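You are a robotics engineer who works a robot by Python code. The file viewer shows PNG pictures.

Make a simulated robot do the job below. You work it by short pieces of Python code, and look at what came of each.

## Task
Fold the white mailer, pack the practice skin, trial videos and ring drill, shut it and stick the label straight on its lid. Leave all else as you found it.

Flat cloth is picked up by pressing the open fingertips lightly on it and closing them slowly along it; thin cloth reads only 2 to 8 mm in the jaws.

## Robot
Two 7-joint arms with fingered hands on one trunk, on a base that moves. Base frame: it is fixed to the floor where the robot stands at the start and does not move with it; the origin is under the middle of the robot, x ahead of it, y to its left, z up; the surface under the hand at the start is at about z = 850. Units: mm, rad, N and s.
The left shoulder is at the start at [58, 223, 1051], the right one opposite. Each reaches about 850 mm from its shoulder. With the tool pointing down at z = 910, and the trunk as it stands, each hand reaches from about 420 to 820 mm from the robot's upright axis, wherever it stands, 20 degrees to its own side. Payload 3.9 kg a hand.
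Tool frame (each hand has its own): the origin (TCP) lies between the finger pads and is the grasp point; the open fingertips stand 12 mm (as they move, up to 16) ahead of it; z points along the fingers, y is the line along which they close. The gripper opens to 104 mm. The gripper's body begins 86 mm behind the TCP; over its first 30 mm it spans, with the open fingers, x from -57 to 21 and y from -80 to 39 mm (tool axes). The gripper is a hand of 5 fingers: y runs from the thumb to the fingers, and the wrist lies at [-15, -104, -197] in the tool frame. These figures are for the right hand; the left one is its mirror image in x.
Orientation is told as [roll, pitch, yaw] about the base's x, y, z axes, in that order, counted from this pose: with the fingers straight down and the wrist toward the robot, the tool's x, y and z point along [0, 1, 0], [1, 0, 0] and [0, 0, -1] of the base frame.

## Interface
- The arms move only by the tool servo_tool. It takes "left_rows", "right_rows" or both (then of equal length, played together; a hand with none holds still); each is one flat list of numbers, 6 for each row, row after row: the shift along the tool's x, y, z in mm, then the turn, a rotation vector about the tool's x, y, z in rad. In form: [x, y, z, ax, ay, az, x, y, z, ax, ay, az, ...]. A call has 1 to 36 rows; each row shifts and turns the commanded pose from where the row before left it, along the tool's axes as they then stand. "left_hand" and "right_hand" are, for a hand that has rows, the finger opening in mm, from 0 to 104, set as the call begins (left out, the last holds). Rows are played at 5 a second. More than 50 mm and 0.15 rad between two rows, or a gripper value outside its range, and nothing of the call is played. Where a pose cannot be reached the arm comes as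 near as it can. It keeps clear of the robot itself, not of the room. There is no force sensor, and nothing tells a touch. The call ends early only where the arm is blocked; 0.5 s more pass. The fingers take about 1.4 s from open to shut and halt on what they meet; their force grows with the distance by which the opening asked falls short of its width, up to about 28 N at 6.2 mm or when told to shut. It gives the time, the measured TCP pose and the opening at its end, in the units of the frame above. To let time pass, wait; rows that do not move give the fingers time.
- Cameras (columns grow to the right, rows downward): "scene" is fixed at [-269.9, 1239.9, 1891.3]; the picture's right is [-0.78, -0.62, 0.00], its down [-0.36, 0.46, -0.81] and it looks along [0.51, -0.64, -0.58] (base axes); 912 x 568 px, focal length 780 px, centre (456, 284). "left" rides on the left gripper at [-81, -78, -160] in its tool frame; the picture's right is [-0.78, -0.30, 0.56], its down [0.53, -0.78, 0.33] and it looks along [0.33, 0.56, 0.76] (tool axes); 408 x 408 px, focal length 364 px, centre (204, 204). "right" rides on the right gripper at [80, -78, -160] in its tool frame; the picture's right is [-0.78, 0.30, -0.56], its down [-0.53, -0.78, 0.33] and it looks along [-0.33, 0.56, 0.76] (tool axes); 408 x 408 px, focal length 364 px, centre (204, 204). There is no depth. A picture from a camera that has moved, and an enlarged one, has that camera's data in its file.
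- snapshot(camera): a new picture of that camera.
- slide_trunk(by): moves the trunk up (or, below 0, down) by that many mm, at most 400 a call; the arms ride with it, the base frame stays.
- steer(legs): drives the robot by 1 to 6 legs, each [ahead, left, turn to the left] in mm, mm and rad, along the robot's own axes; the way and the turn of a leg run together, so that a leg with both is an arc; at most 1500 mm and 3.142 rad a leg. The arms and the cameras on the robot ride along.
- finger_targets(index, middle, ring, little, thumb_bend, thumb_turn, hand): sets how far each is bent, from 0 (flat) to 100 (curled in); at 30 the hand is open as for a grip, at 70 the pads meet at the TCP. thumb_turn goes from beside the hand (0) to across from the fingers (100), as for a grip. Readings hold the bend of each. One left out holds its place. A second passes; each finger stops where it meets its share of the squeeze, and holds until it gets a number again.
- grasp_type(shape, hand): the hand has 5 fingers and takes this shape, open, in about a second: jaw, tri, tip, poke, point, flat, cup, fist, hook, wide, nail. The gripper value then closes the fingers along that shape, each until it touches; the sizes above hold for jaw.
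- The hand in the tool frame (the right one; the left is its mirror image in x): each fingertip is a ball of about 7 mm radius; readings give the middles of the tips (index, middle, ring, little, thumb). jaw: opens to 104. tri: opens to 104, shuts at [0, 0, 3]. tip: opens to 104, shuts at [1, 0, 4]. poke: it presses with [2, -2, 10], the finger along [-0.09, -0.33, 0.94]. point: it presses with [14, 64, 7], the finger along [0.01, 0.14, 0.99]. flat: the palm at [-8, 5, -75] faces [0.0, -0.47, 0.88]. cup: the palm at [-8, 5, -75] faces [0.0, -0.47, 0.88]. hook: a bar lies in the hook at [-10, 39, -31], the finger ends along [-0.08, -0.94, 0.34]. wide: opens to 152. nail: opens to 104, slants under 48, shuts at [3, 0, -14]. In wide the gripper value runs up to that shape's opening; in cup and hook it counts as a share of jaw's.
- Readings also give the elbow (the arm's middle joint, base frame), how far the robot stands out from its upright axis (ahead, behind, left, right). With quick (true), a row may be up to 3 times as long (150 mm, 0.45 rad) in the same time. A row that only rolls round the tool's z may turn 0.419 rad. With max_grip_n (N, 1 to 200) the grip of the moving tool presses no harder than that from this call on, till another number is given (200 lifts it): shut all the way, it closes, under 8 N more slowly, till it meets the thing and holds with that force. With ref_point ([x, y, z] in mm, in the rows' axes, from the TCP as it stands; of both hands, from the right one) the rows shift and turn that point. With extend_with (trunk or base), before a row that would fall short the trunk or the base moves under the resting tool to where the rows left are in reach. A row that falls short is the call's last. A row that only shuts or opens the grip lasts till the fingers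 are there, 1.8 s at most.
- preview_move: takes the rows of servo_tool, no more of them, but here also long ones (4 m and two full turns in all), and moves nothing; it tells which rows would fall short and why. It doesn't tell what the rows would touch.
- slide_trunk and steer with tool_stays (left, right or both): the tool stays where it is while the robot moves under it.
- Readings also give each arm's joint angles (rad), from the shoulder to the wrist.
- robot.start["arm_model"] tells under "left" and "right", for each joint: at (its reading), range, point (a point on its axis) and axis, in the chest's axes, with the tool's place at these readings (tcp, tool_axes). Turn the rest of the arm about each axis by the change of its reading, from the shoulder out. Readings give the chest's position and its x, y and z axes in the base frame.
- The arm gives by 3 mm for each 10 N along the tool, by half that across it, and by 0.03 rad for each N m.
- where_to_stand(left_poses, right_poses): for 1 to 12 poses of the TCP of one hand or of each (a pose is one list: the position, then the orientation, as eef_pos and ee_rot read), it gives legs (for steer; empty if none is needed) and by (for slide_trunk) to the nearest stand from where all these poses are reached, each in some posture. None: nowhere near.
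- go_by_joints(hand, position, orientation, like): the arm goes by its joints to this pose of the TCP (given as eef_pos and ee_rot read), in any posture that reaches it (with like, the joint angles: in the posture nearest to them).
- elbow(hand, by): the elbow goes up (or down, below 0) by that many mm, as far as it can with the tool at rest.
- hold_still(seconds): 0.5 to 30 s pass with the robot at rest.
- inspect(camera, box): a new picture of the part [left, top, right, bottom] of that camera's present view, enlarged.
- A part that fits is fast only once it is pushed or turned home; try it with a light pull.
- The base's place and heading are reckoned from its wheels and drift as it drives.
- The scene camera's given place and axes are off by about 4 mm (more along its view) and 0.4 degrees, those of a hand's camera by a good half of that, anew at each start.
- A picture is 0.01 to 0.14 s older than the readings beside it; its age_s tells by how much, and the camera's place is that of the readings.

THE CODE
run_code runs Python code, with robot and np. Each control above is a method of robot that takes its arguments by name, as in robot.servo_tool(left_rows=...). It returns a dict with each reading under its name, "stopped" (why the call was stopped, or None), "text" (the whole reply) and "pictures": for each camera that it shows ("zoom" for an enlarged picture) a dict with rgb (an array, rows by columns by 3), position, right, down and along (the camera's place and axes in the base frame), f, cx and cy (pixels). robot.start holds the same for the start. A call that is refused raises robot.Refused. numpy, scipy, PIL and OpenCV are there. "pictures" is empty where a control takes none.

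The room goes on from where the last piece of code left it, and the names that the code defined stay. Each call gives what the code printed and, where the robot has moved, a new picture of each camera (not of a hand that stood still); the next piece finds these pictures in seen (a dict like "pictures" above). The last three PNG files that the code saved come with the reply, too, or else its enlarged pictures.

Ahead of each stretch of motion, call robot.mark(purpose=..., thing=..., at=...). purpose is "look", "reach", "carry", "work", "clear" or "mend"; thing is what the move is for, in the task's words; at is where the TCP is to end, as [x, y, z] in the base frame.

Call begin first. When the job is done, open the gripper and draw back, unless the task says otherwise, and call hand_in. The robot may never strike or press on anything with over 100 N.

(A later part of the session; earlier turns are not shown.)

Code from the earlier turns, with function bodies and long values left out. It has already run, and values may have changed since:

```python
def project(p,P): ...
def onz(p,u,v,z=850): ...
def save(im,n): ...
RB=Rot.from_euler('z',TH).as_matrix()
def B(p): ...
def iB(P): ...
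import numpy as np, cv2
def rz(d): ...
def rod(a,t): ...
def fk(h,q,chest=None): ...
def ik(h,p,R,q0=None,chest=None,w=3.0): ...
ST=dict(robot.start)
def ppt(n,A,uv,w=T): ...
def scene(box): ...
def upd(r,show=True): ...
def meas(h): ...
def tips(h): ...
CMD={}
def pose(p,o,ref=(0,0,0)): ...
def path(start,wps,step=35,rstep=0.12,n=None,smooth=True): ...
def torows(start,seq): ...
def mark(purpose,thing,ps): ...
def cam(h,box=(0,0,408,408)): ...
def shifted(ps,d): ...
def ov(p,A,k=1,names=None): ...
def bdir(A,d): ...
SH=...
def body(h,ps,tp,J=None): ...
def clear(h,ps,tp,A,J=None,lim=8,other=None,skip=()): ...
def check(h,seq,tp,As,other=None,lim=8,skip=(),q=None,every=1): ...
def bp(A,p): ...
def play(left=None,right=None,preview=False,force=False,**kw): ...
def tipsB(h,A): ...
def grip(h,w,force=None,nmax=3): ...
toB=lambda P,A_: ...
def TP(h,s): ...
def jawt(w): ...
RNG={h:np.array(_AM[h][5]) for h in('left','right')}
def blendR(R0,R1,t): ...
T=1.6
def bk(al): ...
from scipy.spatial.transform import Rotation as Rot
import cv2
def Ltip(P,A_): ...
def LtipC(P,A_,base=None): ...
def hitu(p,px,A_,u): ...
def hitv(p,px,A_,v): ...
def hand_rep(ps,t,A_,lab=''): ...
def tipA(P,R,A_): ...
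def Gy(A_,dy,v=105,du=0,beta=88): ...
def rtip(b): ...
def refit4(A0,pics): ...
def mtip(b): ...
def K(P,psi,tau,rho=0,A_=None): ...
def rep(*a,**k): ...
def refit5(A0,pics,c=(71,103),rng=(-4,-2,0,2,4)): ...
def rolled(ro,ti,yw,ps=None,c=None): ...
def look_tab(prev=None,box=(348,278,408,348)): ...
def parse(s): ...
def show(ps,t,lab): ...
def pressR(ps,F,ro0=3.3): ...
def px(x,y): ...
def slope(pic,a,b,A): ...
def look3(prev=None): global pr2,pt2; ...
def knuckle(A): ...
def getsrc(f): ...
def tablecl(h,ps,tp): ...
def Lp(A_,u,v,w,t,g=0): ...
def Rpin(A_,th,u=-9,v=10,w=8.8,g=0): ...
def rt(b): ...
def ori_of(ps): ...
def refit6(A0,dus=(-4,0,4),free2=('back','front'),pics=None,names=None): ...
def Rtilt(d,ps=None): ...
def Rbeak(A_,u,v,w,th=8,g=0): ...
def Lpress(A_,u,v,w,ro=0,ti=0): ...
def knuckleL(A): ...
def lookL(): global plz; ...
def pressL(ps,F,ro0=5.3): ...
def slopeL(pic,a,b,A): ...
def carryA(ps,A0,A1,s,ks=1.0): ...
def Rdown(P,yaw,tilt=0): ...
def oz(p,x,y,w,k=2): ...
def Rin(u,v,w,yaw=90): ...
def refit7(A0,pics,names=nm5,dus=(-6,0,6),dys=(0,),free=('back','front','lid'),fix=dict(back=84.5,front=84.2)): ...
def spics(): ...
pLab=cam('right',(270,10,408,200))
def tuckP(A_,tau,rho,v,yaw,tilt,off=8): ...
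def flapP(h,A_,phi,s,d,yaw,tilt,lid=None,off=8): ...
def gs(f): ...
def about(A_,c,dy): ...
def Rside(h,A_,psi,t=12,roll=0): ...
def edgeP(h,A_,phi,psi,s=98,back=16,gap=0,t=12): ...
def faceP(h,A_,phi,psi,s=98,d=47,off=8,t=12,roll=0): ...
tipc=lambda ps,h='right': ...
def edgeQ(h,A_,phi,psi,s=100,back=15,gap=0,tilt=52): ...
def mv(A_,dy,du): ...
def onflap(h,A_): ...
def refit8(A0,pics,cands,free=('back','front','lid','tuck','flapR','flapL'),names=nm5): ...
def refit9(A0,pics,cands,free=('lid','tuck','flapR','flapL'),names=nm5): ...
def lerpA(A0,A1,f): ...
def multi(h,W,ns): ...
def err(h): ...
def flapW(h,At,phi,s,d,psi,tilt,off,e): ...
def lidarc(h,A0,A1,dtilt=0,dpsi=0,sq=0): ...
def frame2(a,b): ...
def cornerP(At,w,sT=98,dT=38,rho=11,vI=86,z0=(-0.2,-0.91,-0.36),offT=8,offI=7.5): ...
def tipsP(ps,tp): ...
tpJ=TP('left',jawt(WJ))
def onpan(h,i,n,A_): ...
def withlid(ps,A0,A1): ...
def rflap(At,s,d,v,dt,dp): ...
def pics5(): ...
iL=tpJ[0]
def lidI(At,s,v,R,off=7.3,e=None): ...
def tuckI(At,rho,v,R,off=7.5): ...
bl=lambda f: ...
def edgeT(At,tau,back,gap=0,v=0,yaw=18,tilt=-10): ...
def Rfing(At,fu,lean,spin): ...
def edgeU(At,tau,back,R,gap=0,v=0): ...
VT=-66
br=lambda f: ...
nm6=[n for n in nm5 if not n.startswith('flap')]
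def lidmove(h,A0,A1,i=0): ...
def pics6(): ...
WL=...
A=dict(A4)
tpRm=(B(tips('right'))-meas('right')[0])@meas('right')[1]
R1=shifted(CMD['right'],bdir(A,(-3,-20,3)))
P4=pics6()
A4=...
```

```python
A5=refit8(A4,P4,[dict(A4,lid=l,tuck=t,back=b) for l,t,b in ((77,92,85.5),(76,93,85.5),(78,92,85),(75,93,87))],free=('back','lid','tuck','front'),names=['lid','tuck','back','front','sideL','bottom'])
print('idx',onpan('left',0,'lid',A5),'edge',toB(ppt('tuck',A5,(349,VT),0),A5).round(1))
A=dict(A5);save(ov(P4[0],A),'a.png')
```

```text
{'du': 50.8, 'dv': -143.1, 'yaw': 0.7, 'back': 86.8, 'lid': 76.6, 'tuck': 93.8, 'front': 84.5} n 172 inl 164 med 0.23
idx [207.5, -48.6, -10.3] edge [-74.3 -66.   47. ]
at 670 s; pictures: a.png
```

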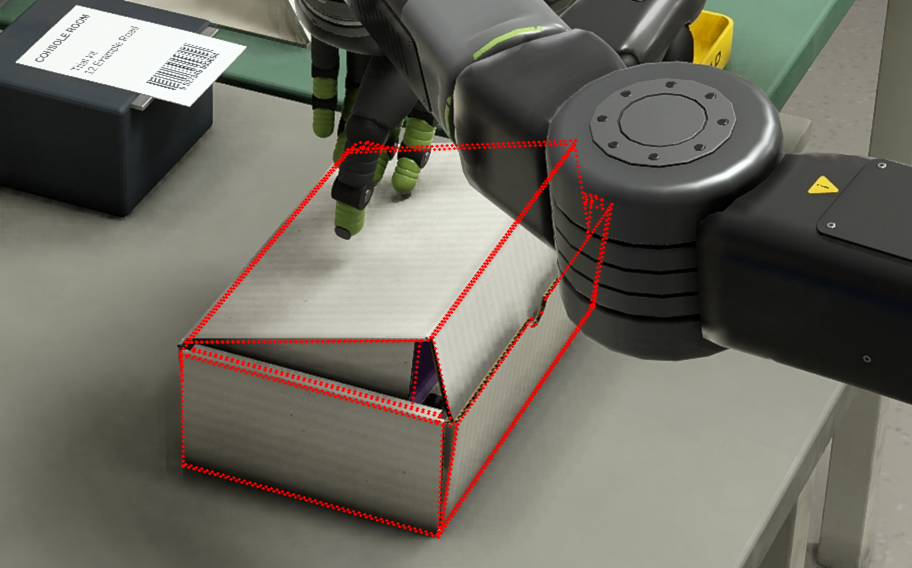

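```python
RL3=CMD['left'][1];e0=np.array([-1.5,0.3,-1.0])
WL=[lidI(A,90,-38,RL3,13,e=e0),lidI(A,116,-22,RL3,9.5,e=e0)]+[lidI(dict(A,lid=l,back=b),116,-20,RL3,7,e=e0) for l,b in((80,86.8),(87,86.8),(92.4,86.8))]
print([toB(iB(w[0]+w[1]@iL)+e0,A).round().tolist() for w in WL])
sL=multi('left',WL,(2,2,1,2,2))
R1=shifted(CMD['right'],bdir(A,(-38,-22,14)))
sR=path(CMD['right'],[shifted(CMD['right'],bdir(A,(-18,-4,5))),R1],n=4)
check('left',sL,tpJ,dict(A,lid=93),q=np.array(ST['left_joint angles']),lim=3,every=2,other=[body('right',sR[min(i,3)],TP('right','point')) for i in range(len(sL))])
mark('work','lid of the mailer: press it shut',WL[-1])
r=play(left=sL,right=sR)
P4=pics6()
A4=refit8(A,P4,[dict(A,lid=l,tuck=t,back=b) for l,t,b in ((92,88,86.8),(90,88,86.8),(93,86,85),(88,90,87))],free=('back','lid','front'),names=['lid','back','front','sideL','bottom','ridgeL'])
print(tipsB('right',A4),tipsB('left',A4),'idx',onpan('left',0,'lid',A4))
save(ov(P4[0],A4),'a.png');save(P4[1]['rgb'],'b.png');save(cam('right',(100,20,408,330))['rgb'],'c.png')
```

```text
[[-7.0, -38.0, 111.0], [-33.0, -22.0, 115.0], [-36.0, -20.0, 106.0], [-39.0, -20.0, 92.0], [-40.0, -20.0, 82.0]]
0  [ 1.6 -0.  -1.5  0.8 -1.4  1.2  2.4] elb [-173.  121.  330.] 
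2  [ 1.6  0.1 -1.6  1.  -1.3  1.1  2.5] elb [-171.  158.  347.] 
4  [ 1.7  0.1 -1.7  1.1 -1.3  1.   2.6] elb [-172.  179.  356.] 
6  [ 1.6  0.1 -1.7  1.2 -1.3  1.   2.6] elb [-172.  180.  347.] 
8  [ 1.6  0.1 -1.7  1.2 -1.4  1.   2.6] elb [-172.  181.  337.] idx-lid:2
NOTE ["left joints allow a turn about the tool's z of: [0.698, -0.175]", "right joints allow a turn about the tool's z of: [0.698, -2.094]"]
t 671.9
left [  12.  -129.8   94.5] jaw 55.0  err [-2.6  0.5  0.2] [-0.   0.  -0.2] q [ 1.49  0.14 -1.49  1.18 -1.56  1.13  2.62] elb [-174.  189.  307.]
right [ -59.6 -300.5   78.6] point 95.9  err [2.4 2.9 0.9] [0.2 0.2 0.1] q [ 1.29  1.1  -1.5   1.49  2.51 -1.03 -1.38] elb [-337. -569.  288.]
{'du': 48.9, 'dv': -148.1, 'yaw': -0.5, 'back': 85.8, 'lid': 98.0, 'front': 81.8} n 141 inl 121 med 0.29
[[-109, -94, 104], [-97, -184, 128], [-81, -188, 130], [-70, -194, 133], [-118, -133, 117]] [[-39, -15, 84], [-22, -14, 85], [-7, -13, 90], [8, -17, 105], [-41, 54, 98]] idx [257.1, -15.4, -18.3]
at 672 s; pictures: scene, right, left, a.png, b.png, c.png
```

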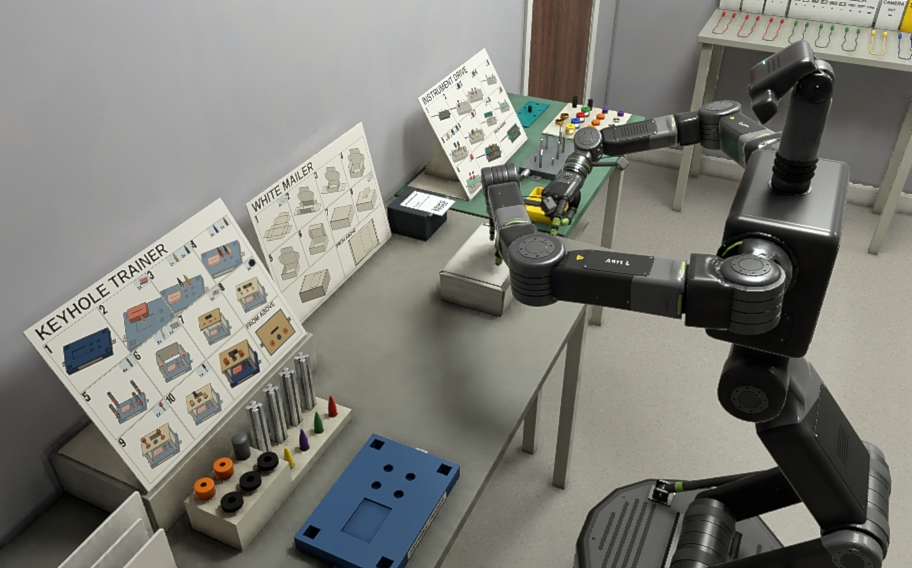

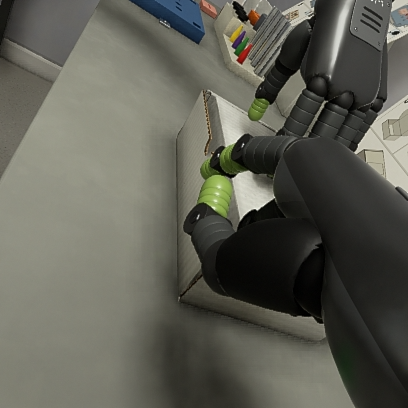

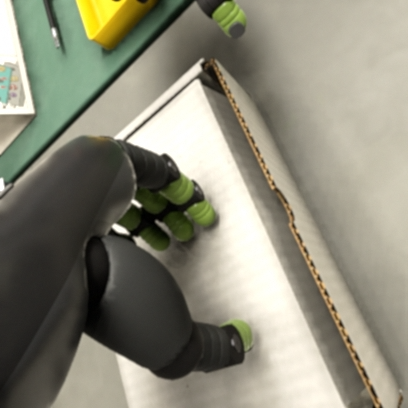

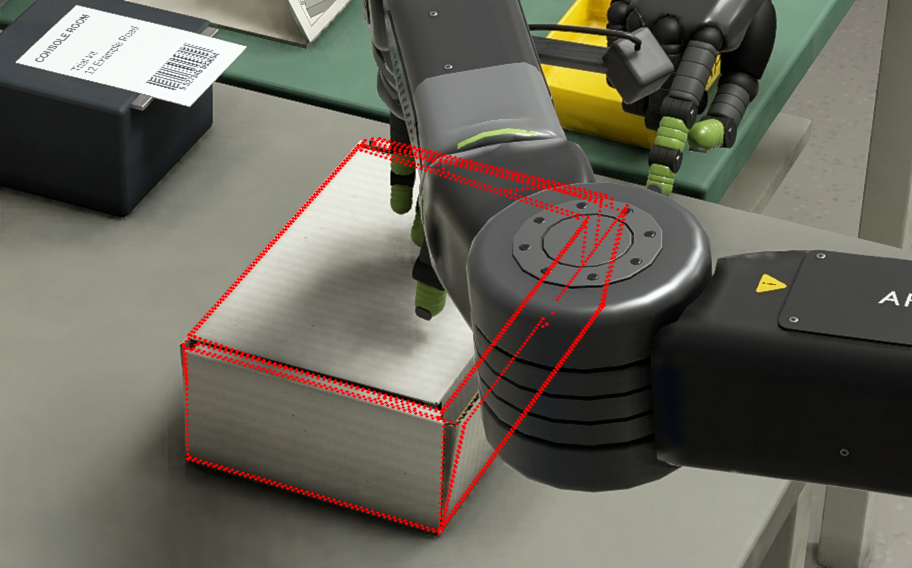

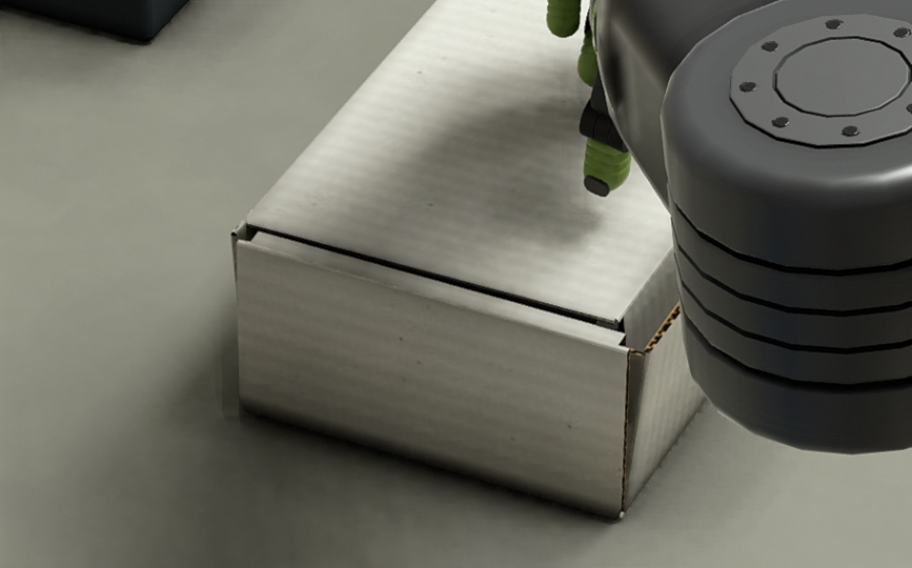

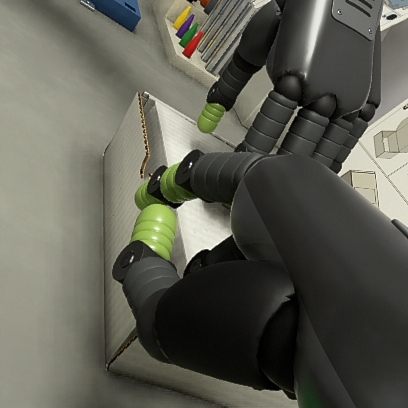

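```python
L2=shifted(CMD['left'],(0,0,-4.5))
mark('work','lid of the mailer: press it shut',L2)
r=play(left=path(CMD['left'],[L2],n=2)+[L2])
P4=pics6()
print(tips('left').round(1))
save(P4[1]['rgb'],'b.png');save(cam('left',(100,20,408,408))['rgb'],'a.png')
```

```text
NOTE ["left joints allow a turn about the tool's z of: [0.698, -0.175]"]
t 673.0
left [  13.6 -129.    90.6] jaw 55.0  err [-1.   1.3  0.8] [-0.   0.1 -0.2] q [ 1.48  0.15 -1.49  1.18 -1.56  1.13  2.61] elb [-171.  190.  302.]
right [ -59.5 -300.5   78.6] point 95.9  err [2.5 2.9 0.9] [0.2 0.2 0.3] q [ 1.29  1.1  -1.5   1.49  2.51 -1.03 -1.38] elb [-335. -564.  292.]
[[   9.  -163.3   79.9]
 [  28.7 -161.5   81.5]
 [  43.7 -160.7   86.2]
 [  58.4 -164.9  100.6]
 [  10.4  -93.    94.3]]
at 673 s; pictures: scene, left, b.png, a.png
```

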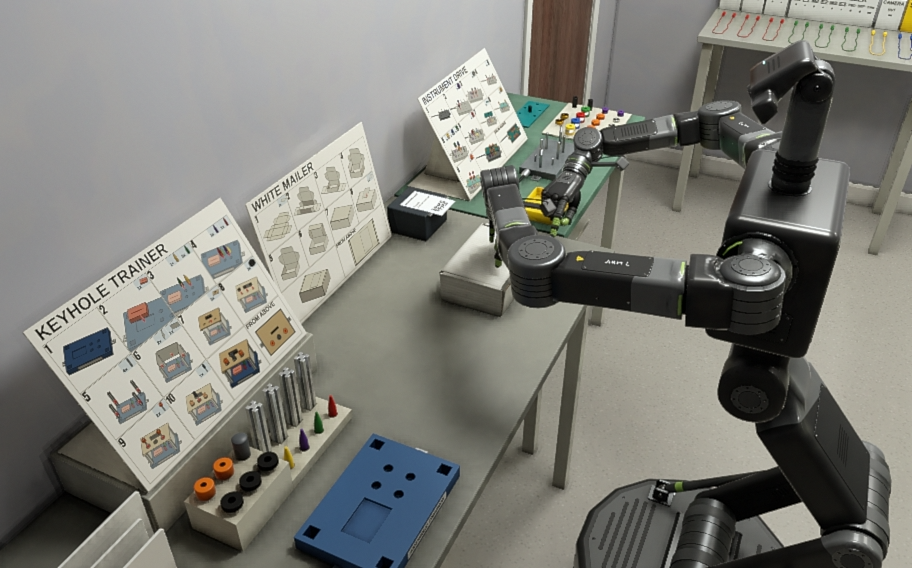

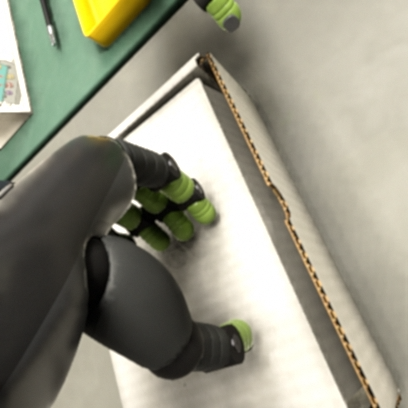

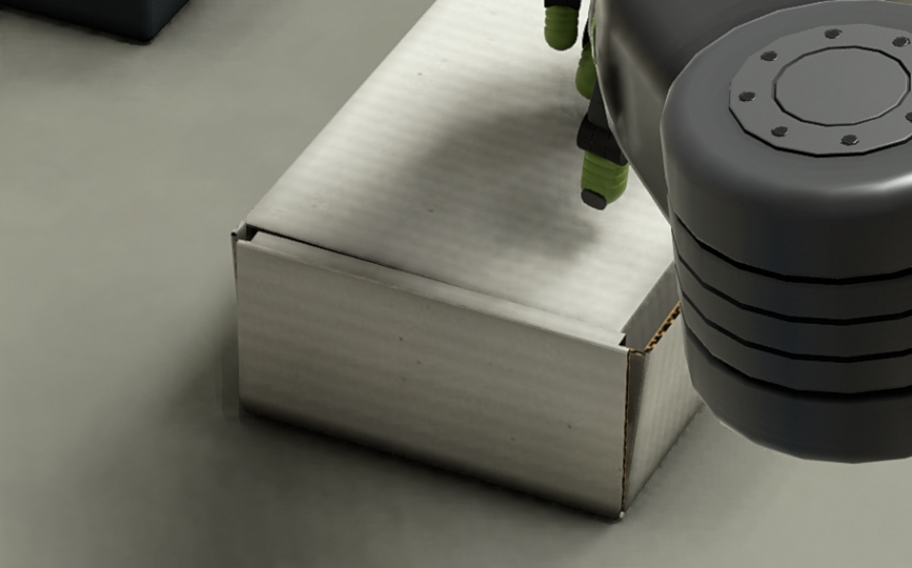

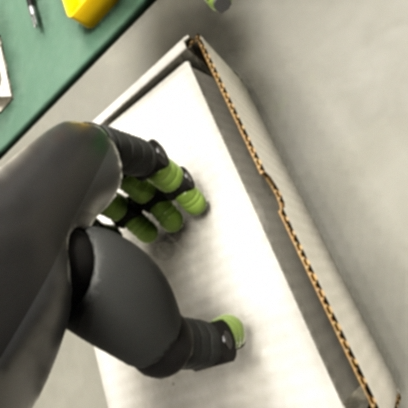

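```python
p=scene([322,210,392,275]);save(p['rgb'],'a.png');pS=p
p=scene([385,180,460,235]);save(p['rgb'],'b.png');pD=p
save(pLab['rgb'],'c.png')
print(SH.keys())
```

```text
dict_keys(['flat', 'jaw', 'nail60', 'poke', 'point', 'flatT', 'jaw50', 'jaw0'])
at 673 s; pictures: a.png, b.png, c.png
```

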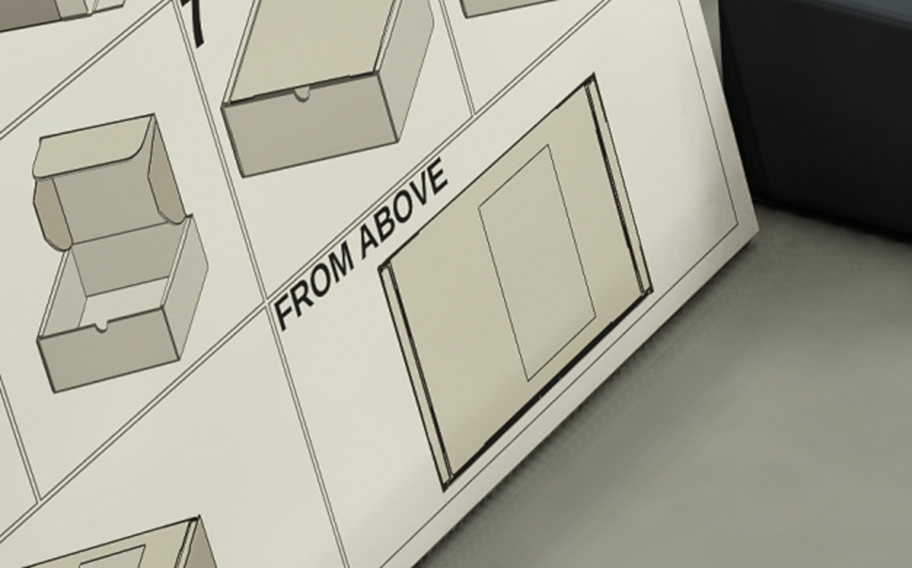

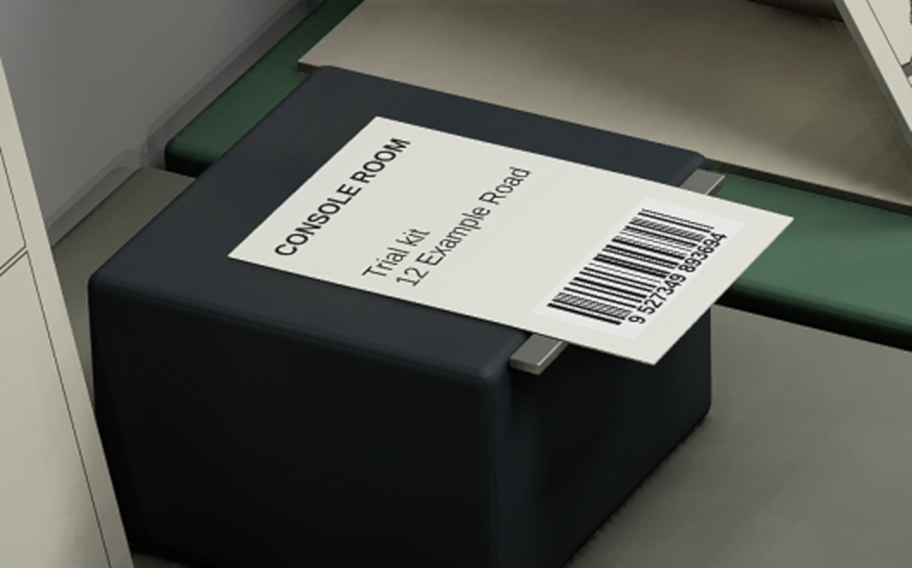

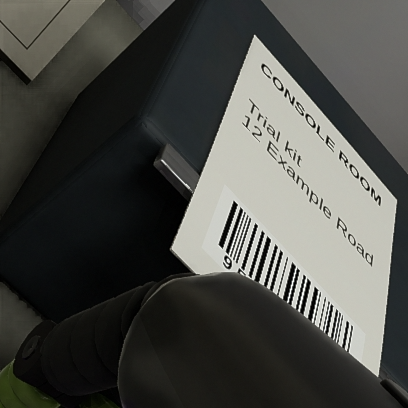

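```python
src4=np.float32([[379,269],[595,73],[652,292],[444,491]]);dst4=np.float32([[74.5,119],[74.5,-119],[-74.5,-119],[-74.5,119]])
H=cv2.getPerspectiveTransform(src4,dst4)
lab=cv2.perspectiveTransform(np.float32([[[479,206],[548,145],[596,316],[528,381]]]),H)[0];print(lab.round(1),lab.mean(0))
for w in (74.5,76):
    C=np.array([iB(onz(pD,x,y,850+w)) for x,y in ((654,365),(795,217),(377,116),(228,256))]);print(C.round(1),np.linalg.norm(np.diff(np.r_[C,C[:1]],axis=0),axis=1).round(1))
print([iB(onz(pD,x,y,850+74)).round(1) for x,y in ((510,361),(540,366),(724,176),(700,170))])
Hs=cv2.getPerspectiveTransform(src4,np.float32([[100,100],[814,100],[814,547],[100,547]]))
save(cv2.warpPerspective(pS['rgb'],Hs,(912,650)),'a.png')
```

```text
[[ 59.9  17.8]
 [ 58.9 -58.5]
 [-58.2 -60.5]
 [-58.3  17.6]] [  0.577466 -20.901794]
[[ 228.4 -248.5   74.5]
 [ 229.  -325.7   74.5]
 [ 343.8 -326.6   74.5]
 [ 343.4 -250.3   74.5]] [ 77.2 114.8  76.3 115. ]
[[ 227.3 -246.3   76. ]
 [ 227.8 -323.3   76. ]
 [ 342.4 -324.2   76. ]
 [ 342.1 -248.    76. ]] [ 77.1 114.6  76.2 114.8]
[array([ 260.2, -236.4,   74. ]), array([ 252.8, -237.3,   74. ]), array([ 253.7, -337.2,   74. ]), array([ 260.3, -337.4,   74. ])]
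at 673 s; pictures: a.png
```

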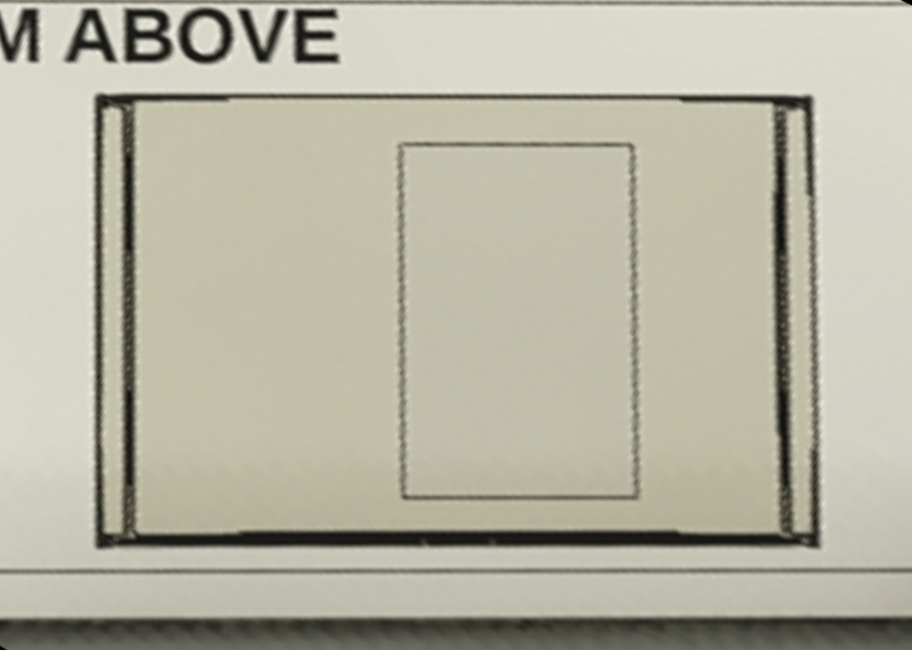

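```python
A=dict(A5,du=50.5,dv=-143.5,yaw=0.5,back=86,lid=94,tuck=85,front=83.5,flapL=88,flapR=88)
def Rup(yaw,beta=0,roll=0):
    b=np.radians(beta);z=np.array([np.cos(b),0,-np.sin(b)]);y=np.array([-np.sin(b),0,-np.cos(b)])
    return RB@rz(yaw)@np.c_[np.cross(y,z),y,z]@rz(roll)
qR=np.array(ST['right_joint angles']);rng=np.random.default_rng(0)
def sols(h,ps,n=25):
    out=[]
    for i in range(n):
        q0=rng.uniform(RNG[h][:,0]*.8,RNG[h][:,1]*.8);q,e,J=ik(h,ps[0],ps[1],q0)
        if e<1:
            for k in range(3): q,e,J=ik(h,ps[0],ps[1],q)
            if not any(np.abs(q-o[0]).max()<0.9 for o in out): out.append((q,iB(J[3])))
    return out
tp30=TP('right',jawt(30))
for nme,ps in (('up',pose((237,-292,74.5),Rup(25))),('down',pose((238,-296,74.5),(38,55,0)))):
    print(nme,np.degrees(Rot.from_matrix(CMD['right'][1].T@ps[1]).as_rotvec()).round())
    for q,el in sols('right',ps):
        J=fk('right',q,None)[2];print(q.round(2),el.round(),clear('right',ps,tp30,A,J,12,skip=('label',)))
print(qR)
```

```text
up [  65.  -82. -113.]
[ 1.27  0.58 -1.46  0.96 -1.65  0.43 -0.13] [-229. -453.  248.] ['idx-disp:4', 'mid-disp:11']
[ 0.88  0.    0.28  0.96  0.39 -1.06  2.37] [-241. -296.  136.] ['idx-disp:4', 'mid-disp:11']
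[ 1.58 -0.25  2.19  0.96  2.32  0.87 -1.74] [-178. -224.  321.] ['idx-disp:4', 'mid-disp:11']
down [-34. -31.  30.]
[ 1.288  1.096 -1.499  1.489  2.506 -1.03  -1.375]
at 673 s; pictures: none, as the robot has not moved
```

```python
def pv(**kw):
    t=robot.preview_move(**kw)['text'];return t.split('right fingertips')[0].split('left fingertips')[0].strip()
for yaw,beta in ((25,0),(25,8),(35,0),(15,0)):
    G=pose((237,-292,74.5),Rup(yaw,beta));Gp=(G[0]-45*G[1][:,2],G[1])
    W1=pose((20,-360,150),blendR(CMD['right'][1],G[1],0.45));W2=pose((130,-345,105),blendR(CMD['right'][1],G[1],0.9))
    seq=path(CMD['right'],[W1,W2,Gp,G],rstep=0.14)
    print(yaw,beta,len(seq),pv(right_rows=torows(CMD['right'],seq)))
    q=qR
    for s_ in seq: q,e,J=ik('right',s_[0],s_[1],q)
    print(q.round(2),round(e,1),iB(J[3]).round())
```

```text
25 0 21 right hand would fall short: row 20, 21 (row 20: joint 7 at its end (1 is at the shoulder); short by 7.0 mm and 0.017 rad; another posture of the arm reaches the last pose; with extend_with the robot looks for a place from which the rows are in reach)
[ 1.49  0.58 -1.95  1.03  1.57 -0.22 -2.98] 11.7 [-216. -452.  300.]
25 8 21 right hand would fall short: row 20, 21 (row 20: joint 7 at its end (1 is at the shoulder); short by 26.0 mm and 0.052 rad; another posture of the arm reaches the last pose; with extend_with the robot looks for a place from which the rows are in reach)
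[ 1.52  0.56 -1.91  1.02  1.57 -0.42 -2.98] 18.7 [-212. -447.  308.]
35 0 22 right hand would fall short: row 18, 19, 20, 21, 22 (row 18: joint 7 at its end (1 is at the shoulder); short by 11.0 mm and 0.07 rad; another posture of the arm reaches the last pose; with extend_with the robot looks for a place from which the rows are in reach)
[ 1.56  0.6  -2.09  1.12  1.57 -0.12 -2.98] 49.1 [-218. -460.  316.]
15 0 21 every row is in reach
[ 1.47  0.55 -1.9   1.05  1.04 -0.32 -2.39] 0.1 [-213. -445.  294.]
at 673 s; pictures: scene
```

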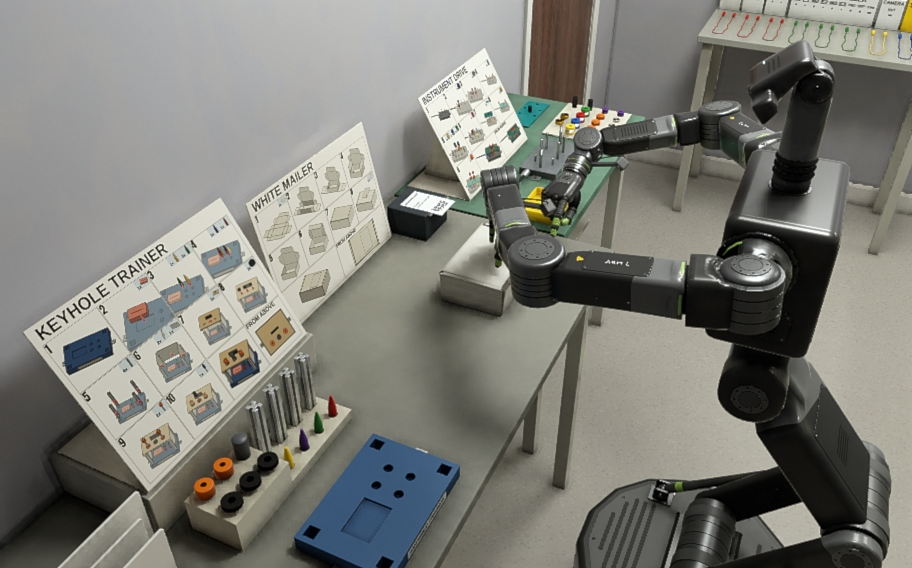

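```python
YG=14
G=pose((237.5,-302,74.5),Rup(YG,0));Gp=(G[0]-42*G[1][:,2],G[1])
W1=pose((10,-365,150),blendR(CMD['right'][1],G[1],0.45));W2=pose((125,-350,100),blendR(CMD['right'][1],G[1],0.9))
seq=path(CMD['right'],[W1,W2,Gp],rstep=0.14)+path(Gp,[G],n=3)
q=check('right',seq,TP('right',jawt(34)),A,q=qR,lim=20,every=2,skip=('label',))
# label frame: centre, axes
LC=np.array([286.1,-287.7,74.5]);Llab=(LC,rz(-0.2))
def label_to(c,R):  # pose of the hand that puts the label centre at c with axes R
    Q=R@Llab[1].T;return (B(c+Q@(iB(G[0])-LC)),RB@Q@RB.T@G[1])
def placeP(At,beta,h=0):
    far=ppt('lid',At,(142+13.5,-20),0);far[2]=75.2+h;R=rz(At['yaw'])@rod(np.array([0,1.,0]),np.radians(beta))
    return label_to(far-R@np.array([57,0,0]),R)
for b in (14,17,20):
    ps=placeP(A,b);q2,e,J=ik('right',ps[0],ps[1],q);print(b,iB(ps[0]).round(),round(e),q2.round(2),clear('right',ps,TP('right',jawt(0)),A,J,14))
PP=placeP(A,18)
s2=path(G,[shifted(G,(-30,-4,12)),shifted(G,(-95,5,75)),shifted(placeP(A,12),(30,-25,55)),shifted(PP,(0,0,12)),PP])
check('right',s2,TP('right',jawt(0)),A,q=q,lim=20,every=2,skip=('label',))
print(pv(right_rows=torows(CMD['right'],path(CMD['right'],[W1,W2,Gp,G],rstep=0.149)+s2)[:36*6]),len(s2))
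for psi in (82,65,50):
    R=pose((0,0,0),(A['yaw']-psi,-3,0))[1];ps=pose(ppt('lid',A,(142+23,-20),-8),R,iL);q2,e,J=ik('left',ps[0],ps[1],np.array(ST['left_joint angles']));print(psi,round(e),q2.round(2),pv(left_rows=torows(CMD['left'],path(CMD['left'],[ps]))))
```

```text
0  [ 1.   1.  -1.   1.5  2.2 -1.2 -1.3] elb [-345. -565.  246.] 
2  [ 1.   1.  -0.9  1.5  2.  -1.4 -1.3] elb [-336. -560.  246.] 
4  [ 1.2  1.  -1.   1.5  1.9 -1.4 -1.5] elb [-329. -563.  273.] 
6  [ 1.3  1.1 -1.1  1.6  1.8 -1.3 -1.6] elb [-325. -565.  295.] 
8  [ 1.4  1.1 -1.2  1.6  1.7 -1.3 -1.8] elb [-323. -566.  306.] 
10  [ 1.4  1.1 -1.3  1.7  1.6 -1.2 -1.9] elb [-322. -565.  307.] 
12  [ 1.4  1.  -1.3  1.7  1.4 -1.1 -2. ] elb [-320. -563.  300.] 
14  [ 1.3  1.  -1.4  1.7  1.2 -0.9 -2.1] elb [-315. -558.  294.] 
16  [ 1.4  1.  -1.6  1.6  1.  -0.7 -2.2] elb [-302. -549.  293.] 
18  [ 1.4  0.8 -1.7  1.4  0.8 -0.5 -2.2] elb [-267. -518.  290.] 
20  [ 1.4  0.7 -1.8  1.2  0.8 -0.4 -2.3] elb [-233. -476.  289.] lit-back:18 palm-back:17 lit-earBR:19 palm-earBR:16 lit-sideR:16 palm-sideR:12 lit-ridgeR:18 palm-ridgeR:12 palm-innerR:18 mid-table:15 ring-table:19
22  [ 1.5  0.6 -1.9  1.   1.  -0.3 -2.4] elb [-214. -448.  294.] palm-back:13 palm-lid:20 palm-earBR:14 palm-sideR:13 palm-ridgeR:16 mid-table:15 ring-table:19 idx-disp:5 mid-disp:9 ring-disp:17 thumb-disp:18
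14 [  11. -178.  101.] 0 [ 1.42  0.75 -1.66  2.03  0.72 -1.11 -1.87] ['idx-front:-6', 'mid-front:-9', 'ring-front:-6', 'lit-front:9', 'idx-lid:-5', 'mid-lid:-7', 'ring-lid:-2', 'lit-lid:12', 'idx-tuck:-5', 'mid-tuck:-7', 'ring-tuck:-2', 'lit-tuck:12']
17 [  13. -178.  106.] 0 [ 1.48  0.74 -1.67  2.01  0.83 -1.11 -1.9 ] ['idx-front:-0', 'mid-front:-5', 'ring-front:0', 'idx-lid:2', 'mid-lid:-1', 'ring-lid:5', 'idx-tuck:2', 'mid-tuck:-1', 'ring-tuck:5']
20 [  15. -178.  111.] 0 [ 1.52  0.73 -1.68  1.98  0.94 -1.11 -1.94] ['idx-front:6', 'mid-front:2', 'ring-front:7', 'idx-lid:8', 'mid-lid:5', 'ring-lid:11', 'idx-tuck:8', 'mid-tuck:5', 'ring-tuck:11']
0  [ 1.5  0.7 -1.8  1.2  0.8 -0.4 -2.3] elb [-234. -480.  295.] lit-back:15 palm-back:17 lit-earBR:16 palm-earBR:16 lit-sideR:12 palm-sideR:11 lit-ridgeR:13 palm-ridgeR:11 lit-innerR:19 palm-innerR:16
2  [ 1.5  0.8 -1.7  1.6  0.8 -0.6 -2.2] elb [-264. -518.  312.] 
4  [ 1.5  0.9 -1.7  1.8  0.8 -0.8 -2.2] elb [-280. -533.  313.] 
6  [ 1.5  0.8 -1.6  1.9  0.8 -1.  -2.1] elb [-268. -522.  310.] 
8  [ 1.5  0.8 -1.6  2.   0.9 -1.2 -2. ] elb [-250. -502.  306.] 
9  [ 1.4  0.7 -1.6  2.   0.9 -1.2 -2. ] elb [-247. -496.  291.] idx-front:2 mid-front:-3 ring-front:3 lit-front:18 idx-lid:4 mid-lid:1 ring-lid:7 lit-lid:19 idx-tuck:4 mid-tuck:1 ring-tuck:7 lit-tuck:19
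every row is in reach 10
82 4 [ 1.5  -0.23 -1.35  0.16 -1.28  1.22  1.99] every row is in reach
65 0 [ 1.5   0.03 -1.52  0.74 -1.4   0.98  2.64] every row is in reach
50 0 [ 1.82 -0.02 -2.27  0.96 -0.85  0.58  2.98] every row is in reach
at 673 s; pictures: scene
```

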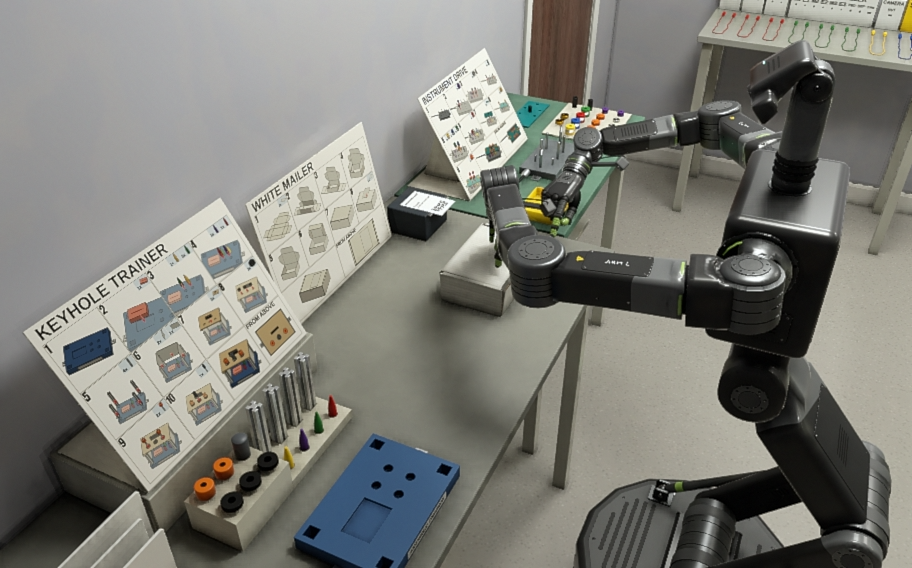

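```python
c=clear('right',CMD['right'],TP('right','jaw'),A,None,15);print(c)
assert not any(int(x.split(':')[1])<5 for x in c)
mark('reach','label on its dispenser',G)
r=robot.grasp_type(shape='tri',hand='right');upd(r,False)
print(((B(tips('right'))-meas('right')[0])@meas('right')[1]).round(1))
Gp=(G[0]-40*G[1][:,2],G[1]);Gps=shifted(Gp,(-2,-1,1))
W1=pose((10,-365,150),blendR(CMD['right'][1],G[1],0.45));W2=pose((125,-352,104),blendR(CMD['right'][1],G[1],0.9))
seq=path(CMD['right'],[W1,W2,Gps],rstep=0.14)
RL4=pose((0,0,0),(A['yaw']-68,-3,0))[1]
Lw=pose(bp(A,(25,55,165)),RL4,iL)
sL=path(CMD['left'],[shifted(CMD['left'],(0,0,28)),Lw],n=9)
r=play(right=seq,left=sL,right_hand=28)
P4=[scene([425,215,545,325]),scene([385,180,480,260]),cam('left'),cam('right')]
print(((B(tips('right'))-meas('right')[0])@meas('right')[1]).round(1),tips('right').round(1))
save(P4[0]['rgb'],'a.png');save(P4[1]['rgb'],'b.png')
```

```text
[]
[[  7.7  54.3   4.2]
 [ -8.7  51.9   4.4]
 [-24.6  -7.6 -57.2]
 [-36.5  -9.5 -62.8]
 [  1.2 -56.1   2.8]]
NOTE ["left joints allow a turn about the tool's z of: [0.698, -0.175]", "right joints allow a turn about the tool's z of: [0.175, -2.967]"]
t 679.5
left [ 63.7 -52.5 172.3] jaw 55.2  err [-3.6  1.5  0.7] [ 0.2 -0.3 -0. ] q [ 1.56  0.32 -1.38  1.14 -1.47  1.17  2.74] elb [-182.  245.  334.]
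right [ 197.8 -309.7   76.5] tri 28.1  err [1.2 3.  1. ] [0.1 0.  0.3] q [ 1.36  0.72 -1.69  1.29  0.79 -0.44 -2.3 ] elb [-249. -489.  279.]
[[  8.1  20.6   4.4]
 [ -8.   21.6   3.1]
 [-24.9  -6.5 -55.3]
 [-37.   -7.7 -60.5]
 [  0.3 -21.8   2.6]] [[ 204.1 -316.4   55.9]
 [ 198.9 -301.1   54.9]
 [ 138.1 -299.2   83.1]
 [ 130.1 -288.8   84.3]
 [ 200.4 -309.4   98.3]]
at 680 s; pictures: scene, right, left, a.png, b.png
```

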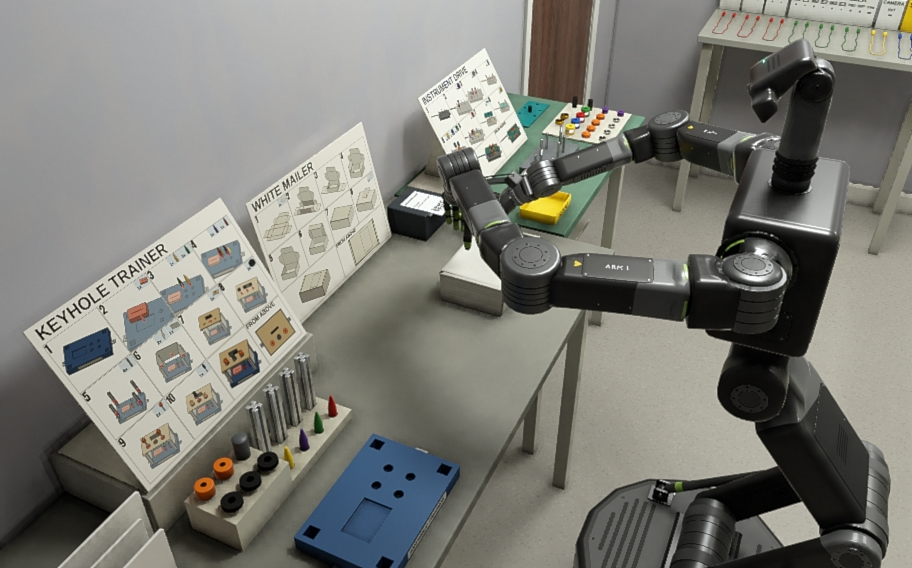

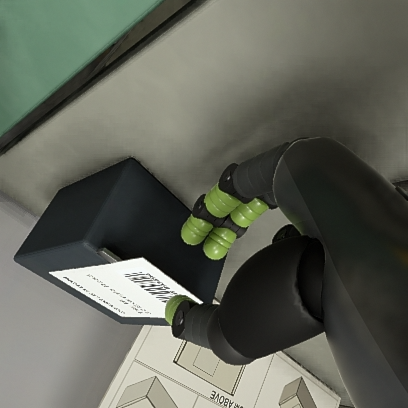

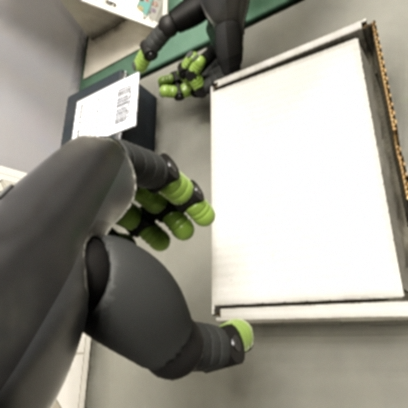

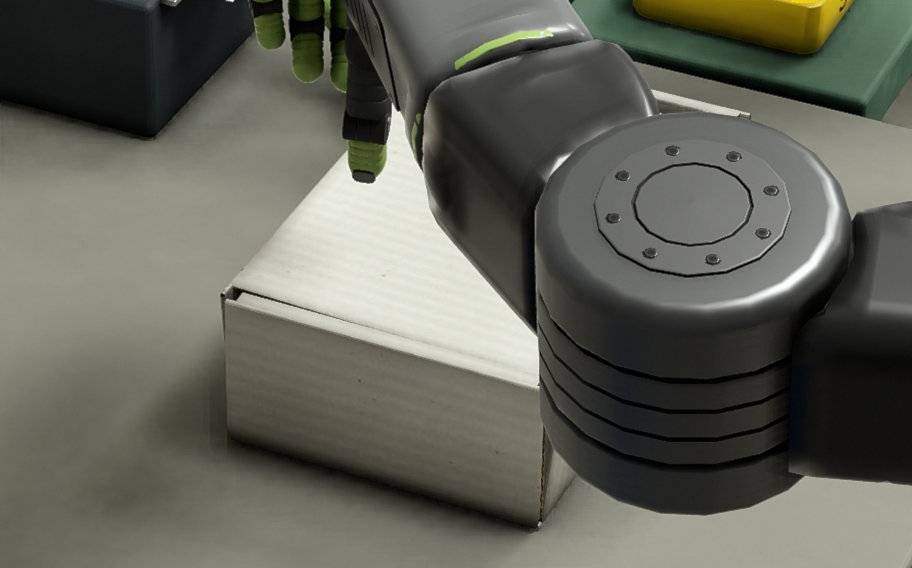

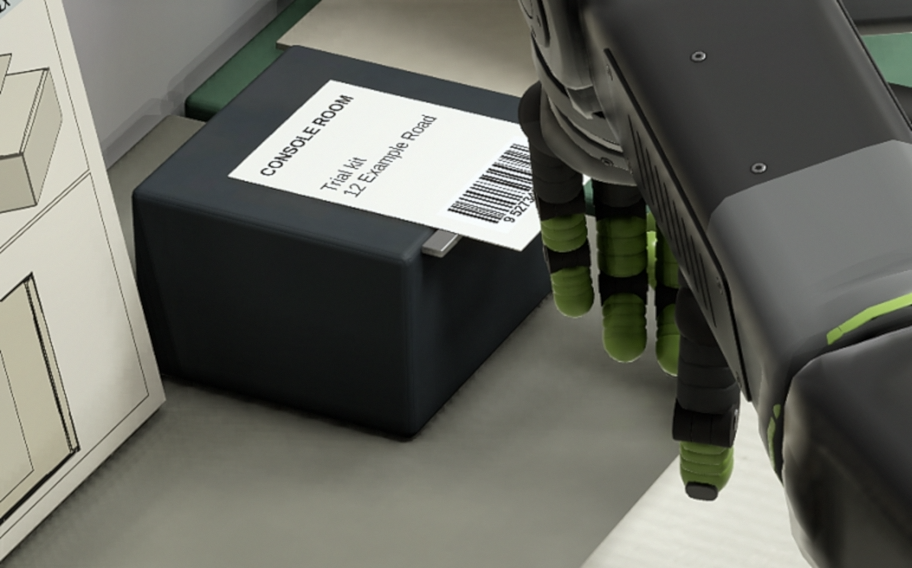

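```python
LCn=np.array([(228.4,-248.5,74.5),(229.0,-325.7,74.5),(343.8,-326.6,74.5),(343.4,-250.3,74.5)])
def ovp(p,P,k=2):
    im=cv2.resize(p['rgb'],None,fx=k,fy=k,interpolation=cv2.INTER_CUBIC)
    for u,v in project(p,B(np.array(P)))*k-.5: cv2.circle(im,(int(round(u*16)),int(round(v*16))),40,(255,0,0),1,cv2.LINE_AA,4)
    return im
pr=cam('right',(30,180,250,400));pl=cam('left',(50,30,200,180))
print(project(pr,B(LCn)).round(1),project(pl,B(LCn)).round(1))
save(ovp(pr,np.r_[LCn,tips('right')[[0,1,4]]]),'a.png');save(ovp(pl,np.r_[LCn,tips('right')[[0,1,4]]]),'b.png')
```

```text
[[360.5 258.5]
 [207.7 146.7]
 [ 33.  171.7]
 [169.7 253.2]] [[223.3 264.8]
 [233.1 117. ]
 [ 65.9 200.1]
 [ 47.8 332.8]]
at 680 s; pictures: a.png, b.png
```

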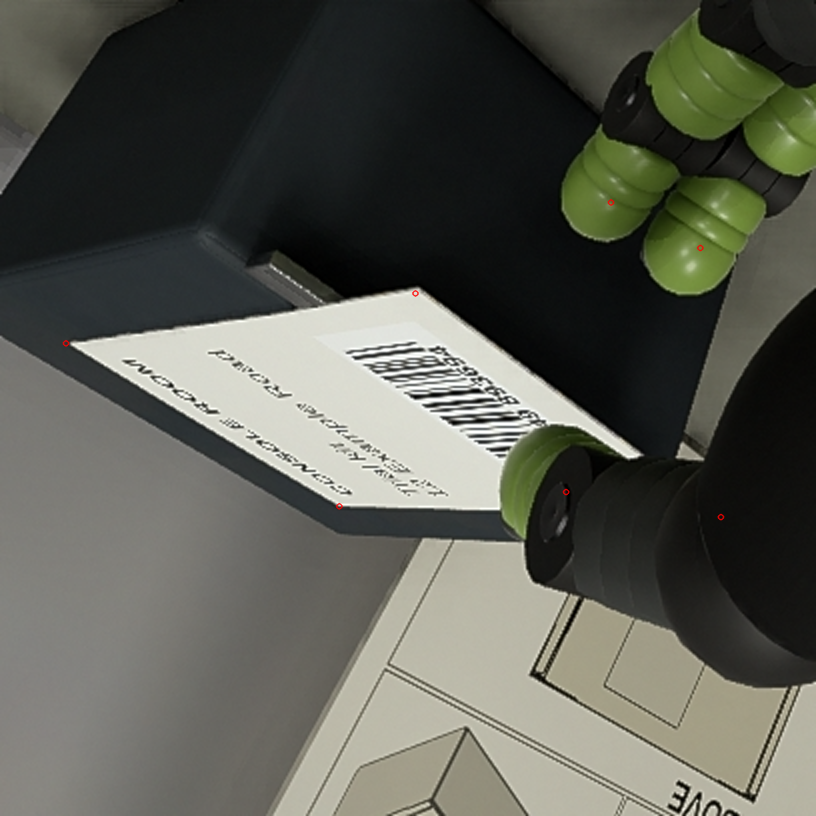

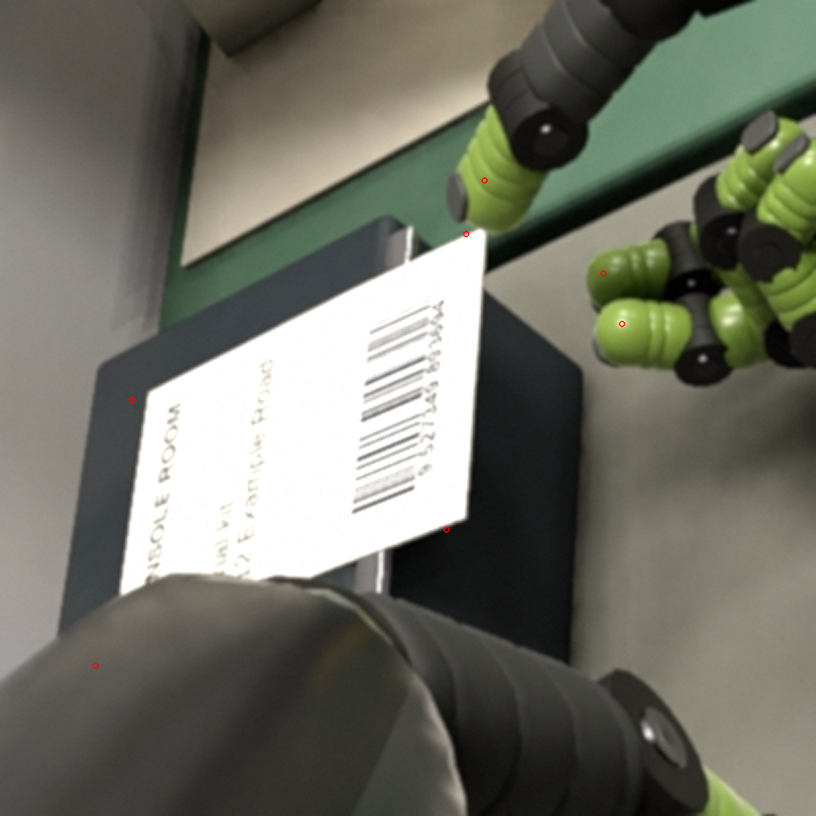

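```python
G1=shifted(CMD['right'],(39.5,6.5,-2.4))
mark('reach','label on its dispenser',G1)
r=play(right=path(CMD['right'],[G1],n=4))
print(tips('right').round(1))
grip('right',0,14)
rep()
print(((B(tips('right'))-meas('right')[0])@meas('right')[1]).round(1),tips('right').round(1))
pr=cam('right',(30,130,330,408));pl=cam('left',(40,30,190,180))
save(ovp(pr,np.r_[LCn,tips('right')[[0,1,4]]]),'a.png');save(ovp(pl,np.r_[LCn,tips('right')[[0,1,4]]]),'b.png')
```

```text
NOTE ["right joints allow a turn about the tool's z of: [0.0, -2.269]"]
t 681.4
left [ 63.9 -52.2 172.3] jaw 55.2  err [-3.4  1.9  0.7] [ 0.2 -0.3 -0. ] q [ 1.56  0.32 -1.38  1.14 -1.47  1.17  2.74] elb [-182.  245.  334.]
right [ 239.4 -303.7   73.1] tri 28.1  err [3.2 2.5 0. ] [0.2 0.1 0.2] q [ 1.4   0.58 -1.77  1.03  1.05 -0.35 -2.5 ] elb [-220. -446.  284.]
[[ 245.6 -310.4   52.5]
 [ 240.4 -295.1   51.5]
 [ 179.7 -293.2   79.7]
 [ 171.7 -282.7   81. ]
 [ 242.  -303.4   94.9]]
grip right 0.3 t 682.9 [[7.9, 2.6, 2.5], [-7.8, 4.1, 3.1], [-25.8, -6.7, -57.8], [-35.7, -8.3, -63.7], [-0.5, -8.1, 1.9]]
t 682.9
left [ 63.8 -52.1 172.3] jaw 55.2  err [-3.5  1.9  0.7] [ 0.2 -0.3 -0. ] q [ 1.56  0.32 -1.38  1.14 -1.47  1.17  2.74] elb [-182.  245.  334.]
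right [ 239.5 -303.3   73.6] tri 0.3  err [3.3 2.9 0.5] [0.2 0.  0.2] q [ 1.4   0.58 -1.77  1.03  1.05 -0.35 -2.5 ] elb [-220. -446.  284.]
[[  7.9   2.6   2.5]
 [ -7.8   4.1   3.1]
 [-25.8  -6.7 -57.8]
 [-35.7  -8.3 -63.7]
 [ -0.5  -8.1   1.9]] [[ 243.9 -310.4   71. ]
 [ 240.6 -295.    69.5]
 [ 177.1 -292.5   80.4]
 [ 169.  -284.4   82. ]
 [ 241.2 -302.4   81.7]]
at 683 s; pictures: scene, right, a.png, b.png
```

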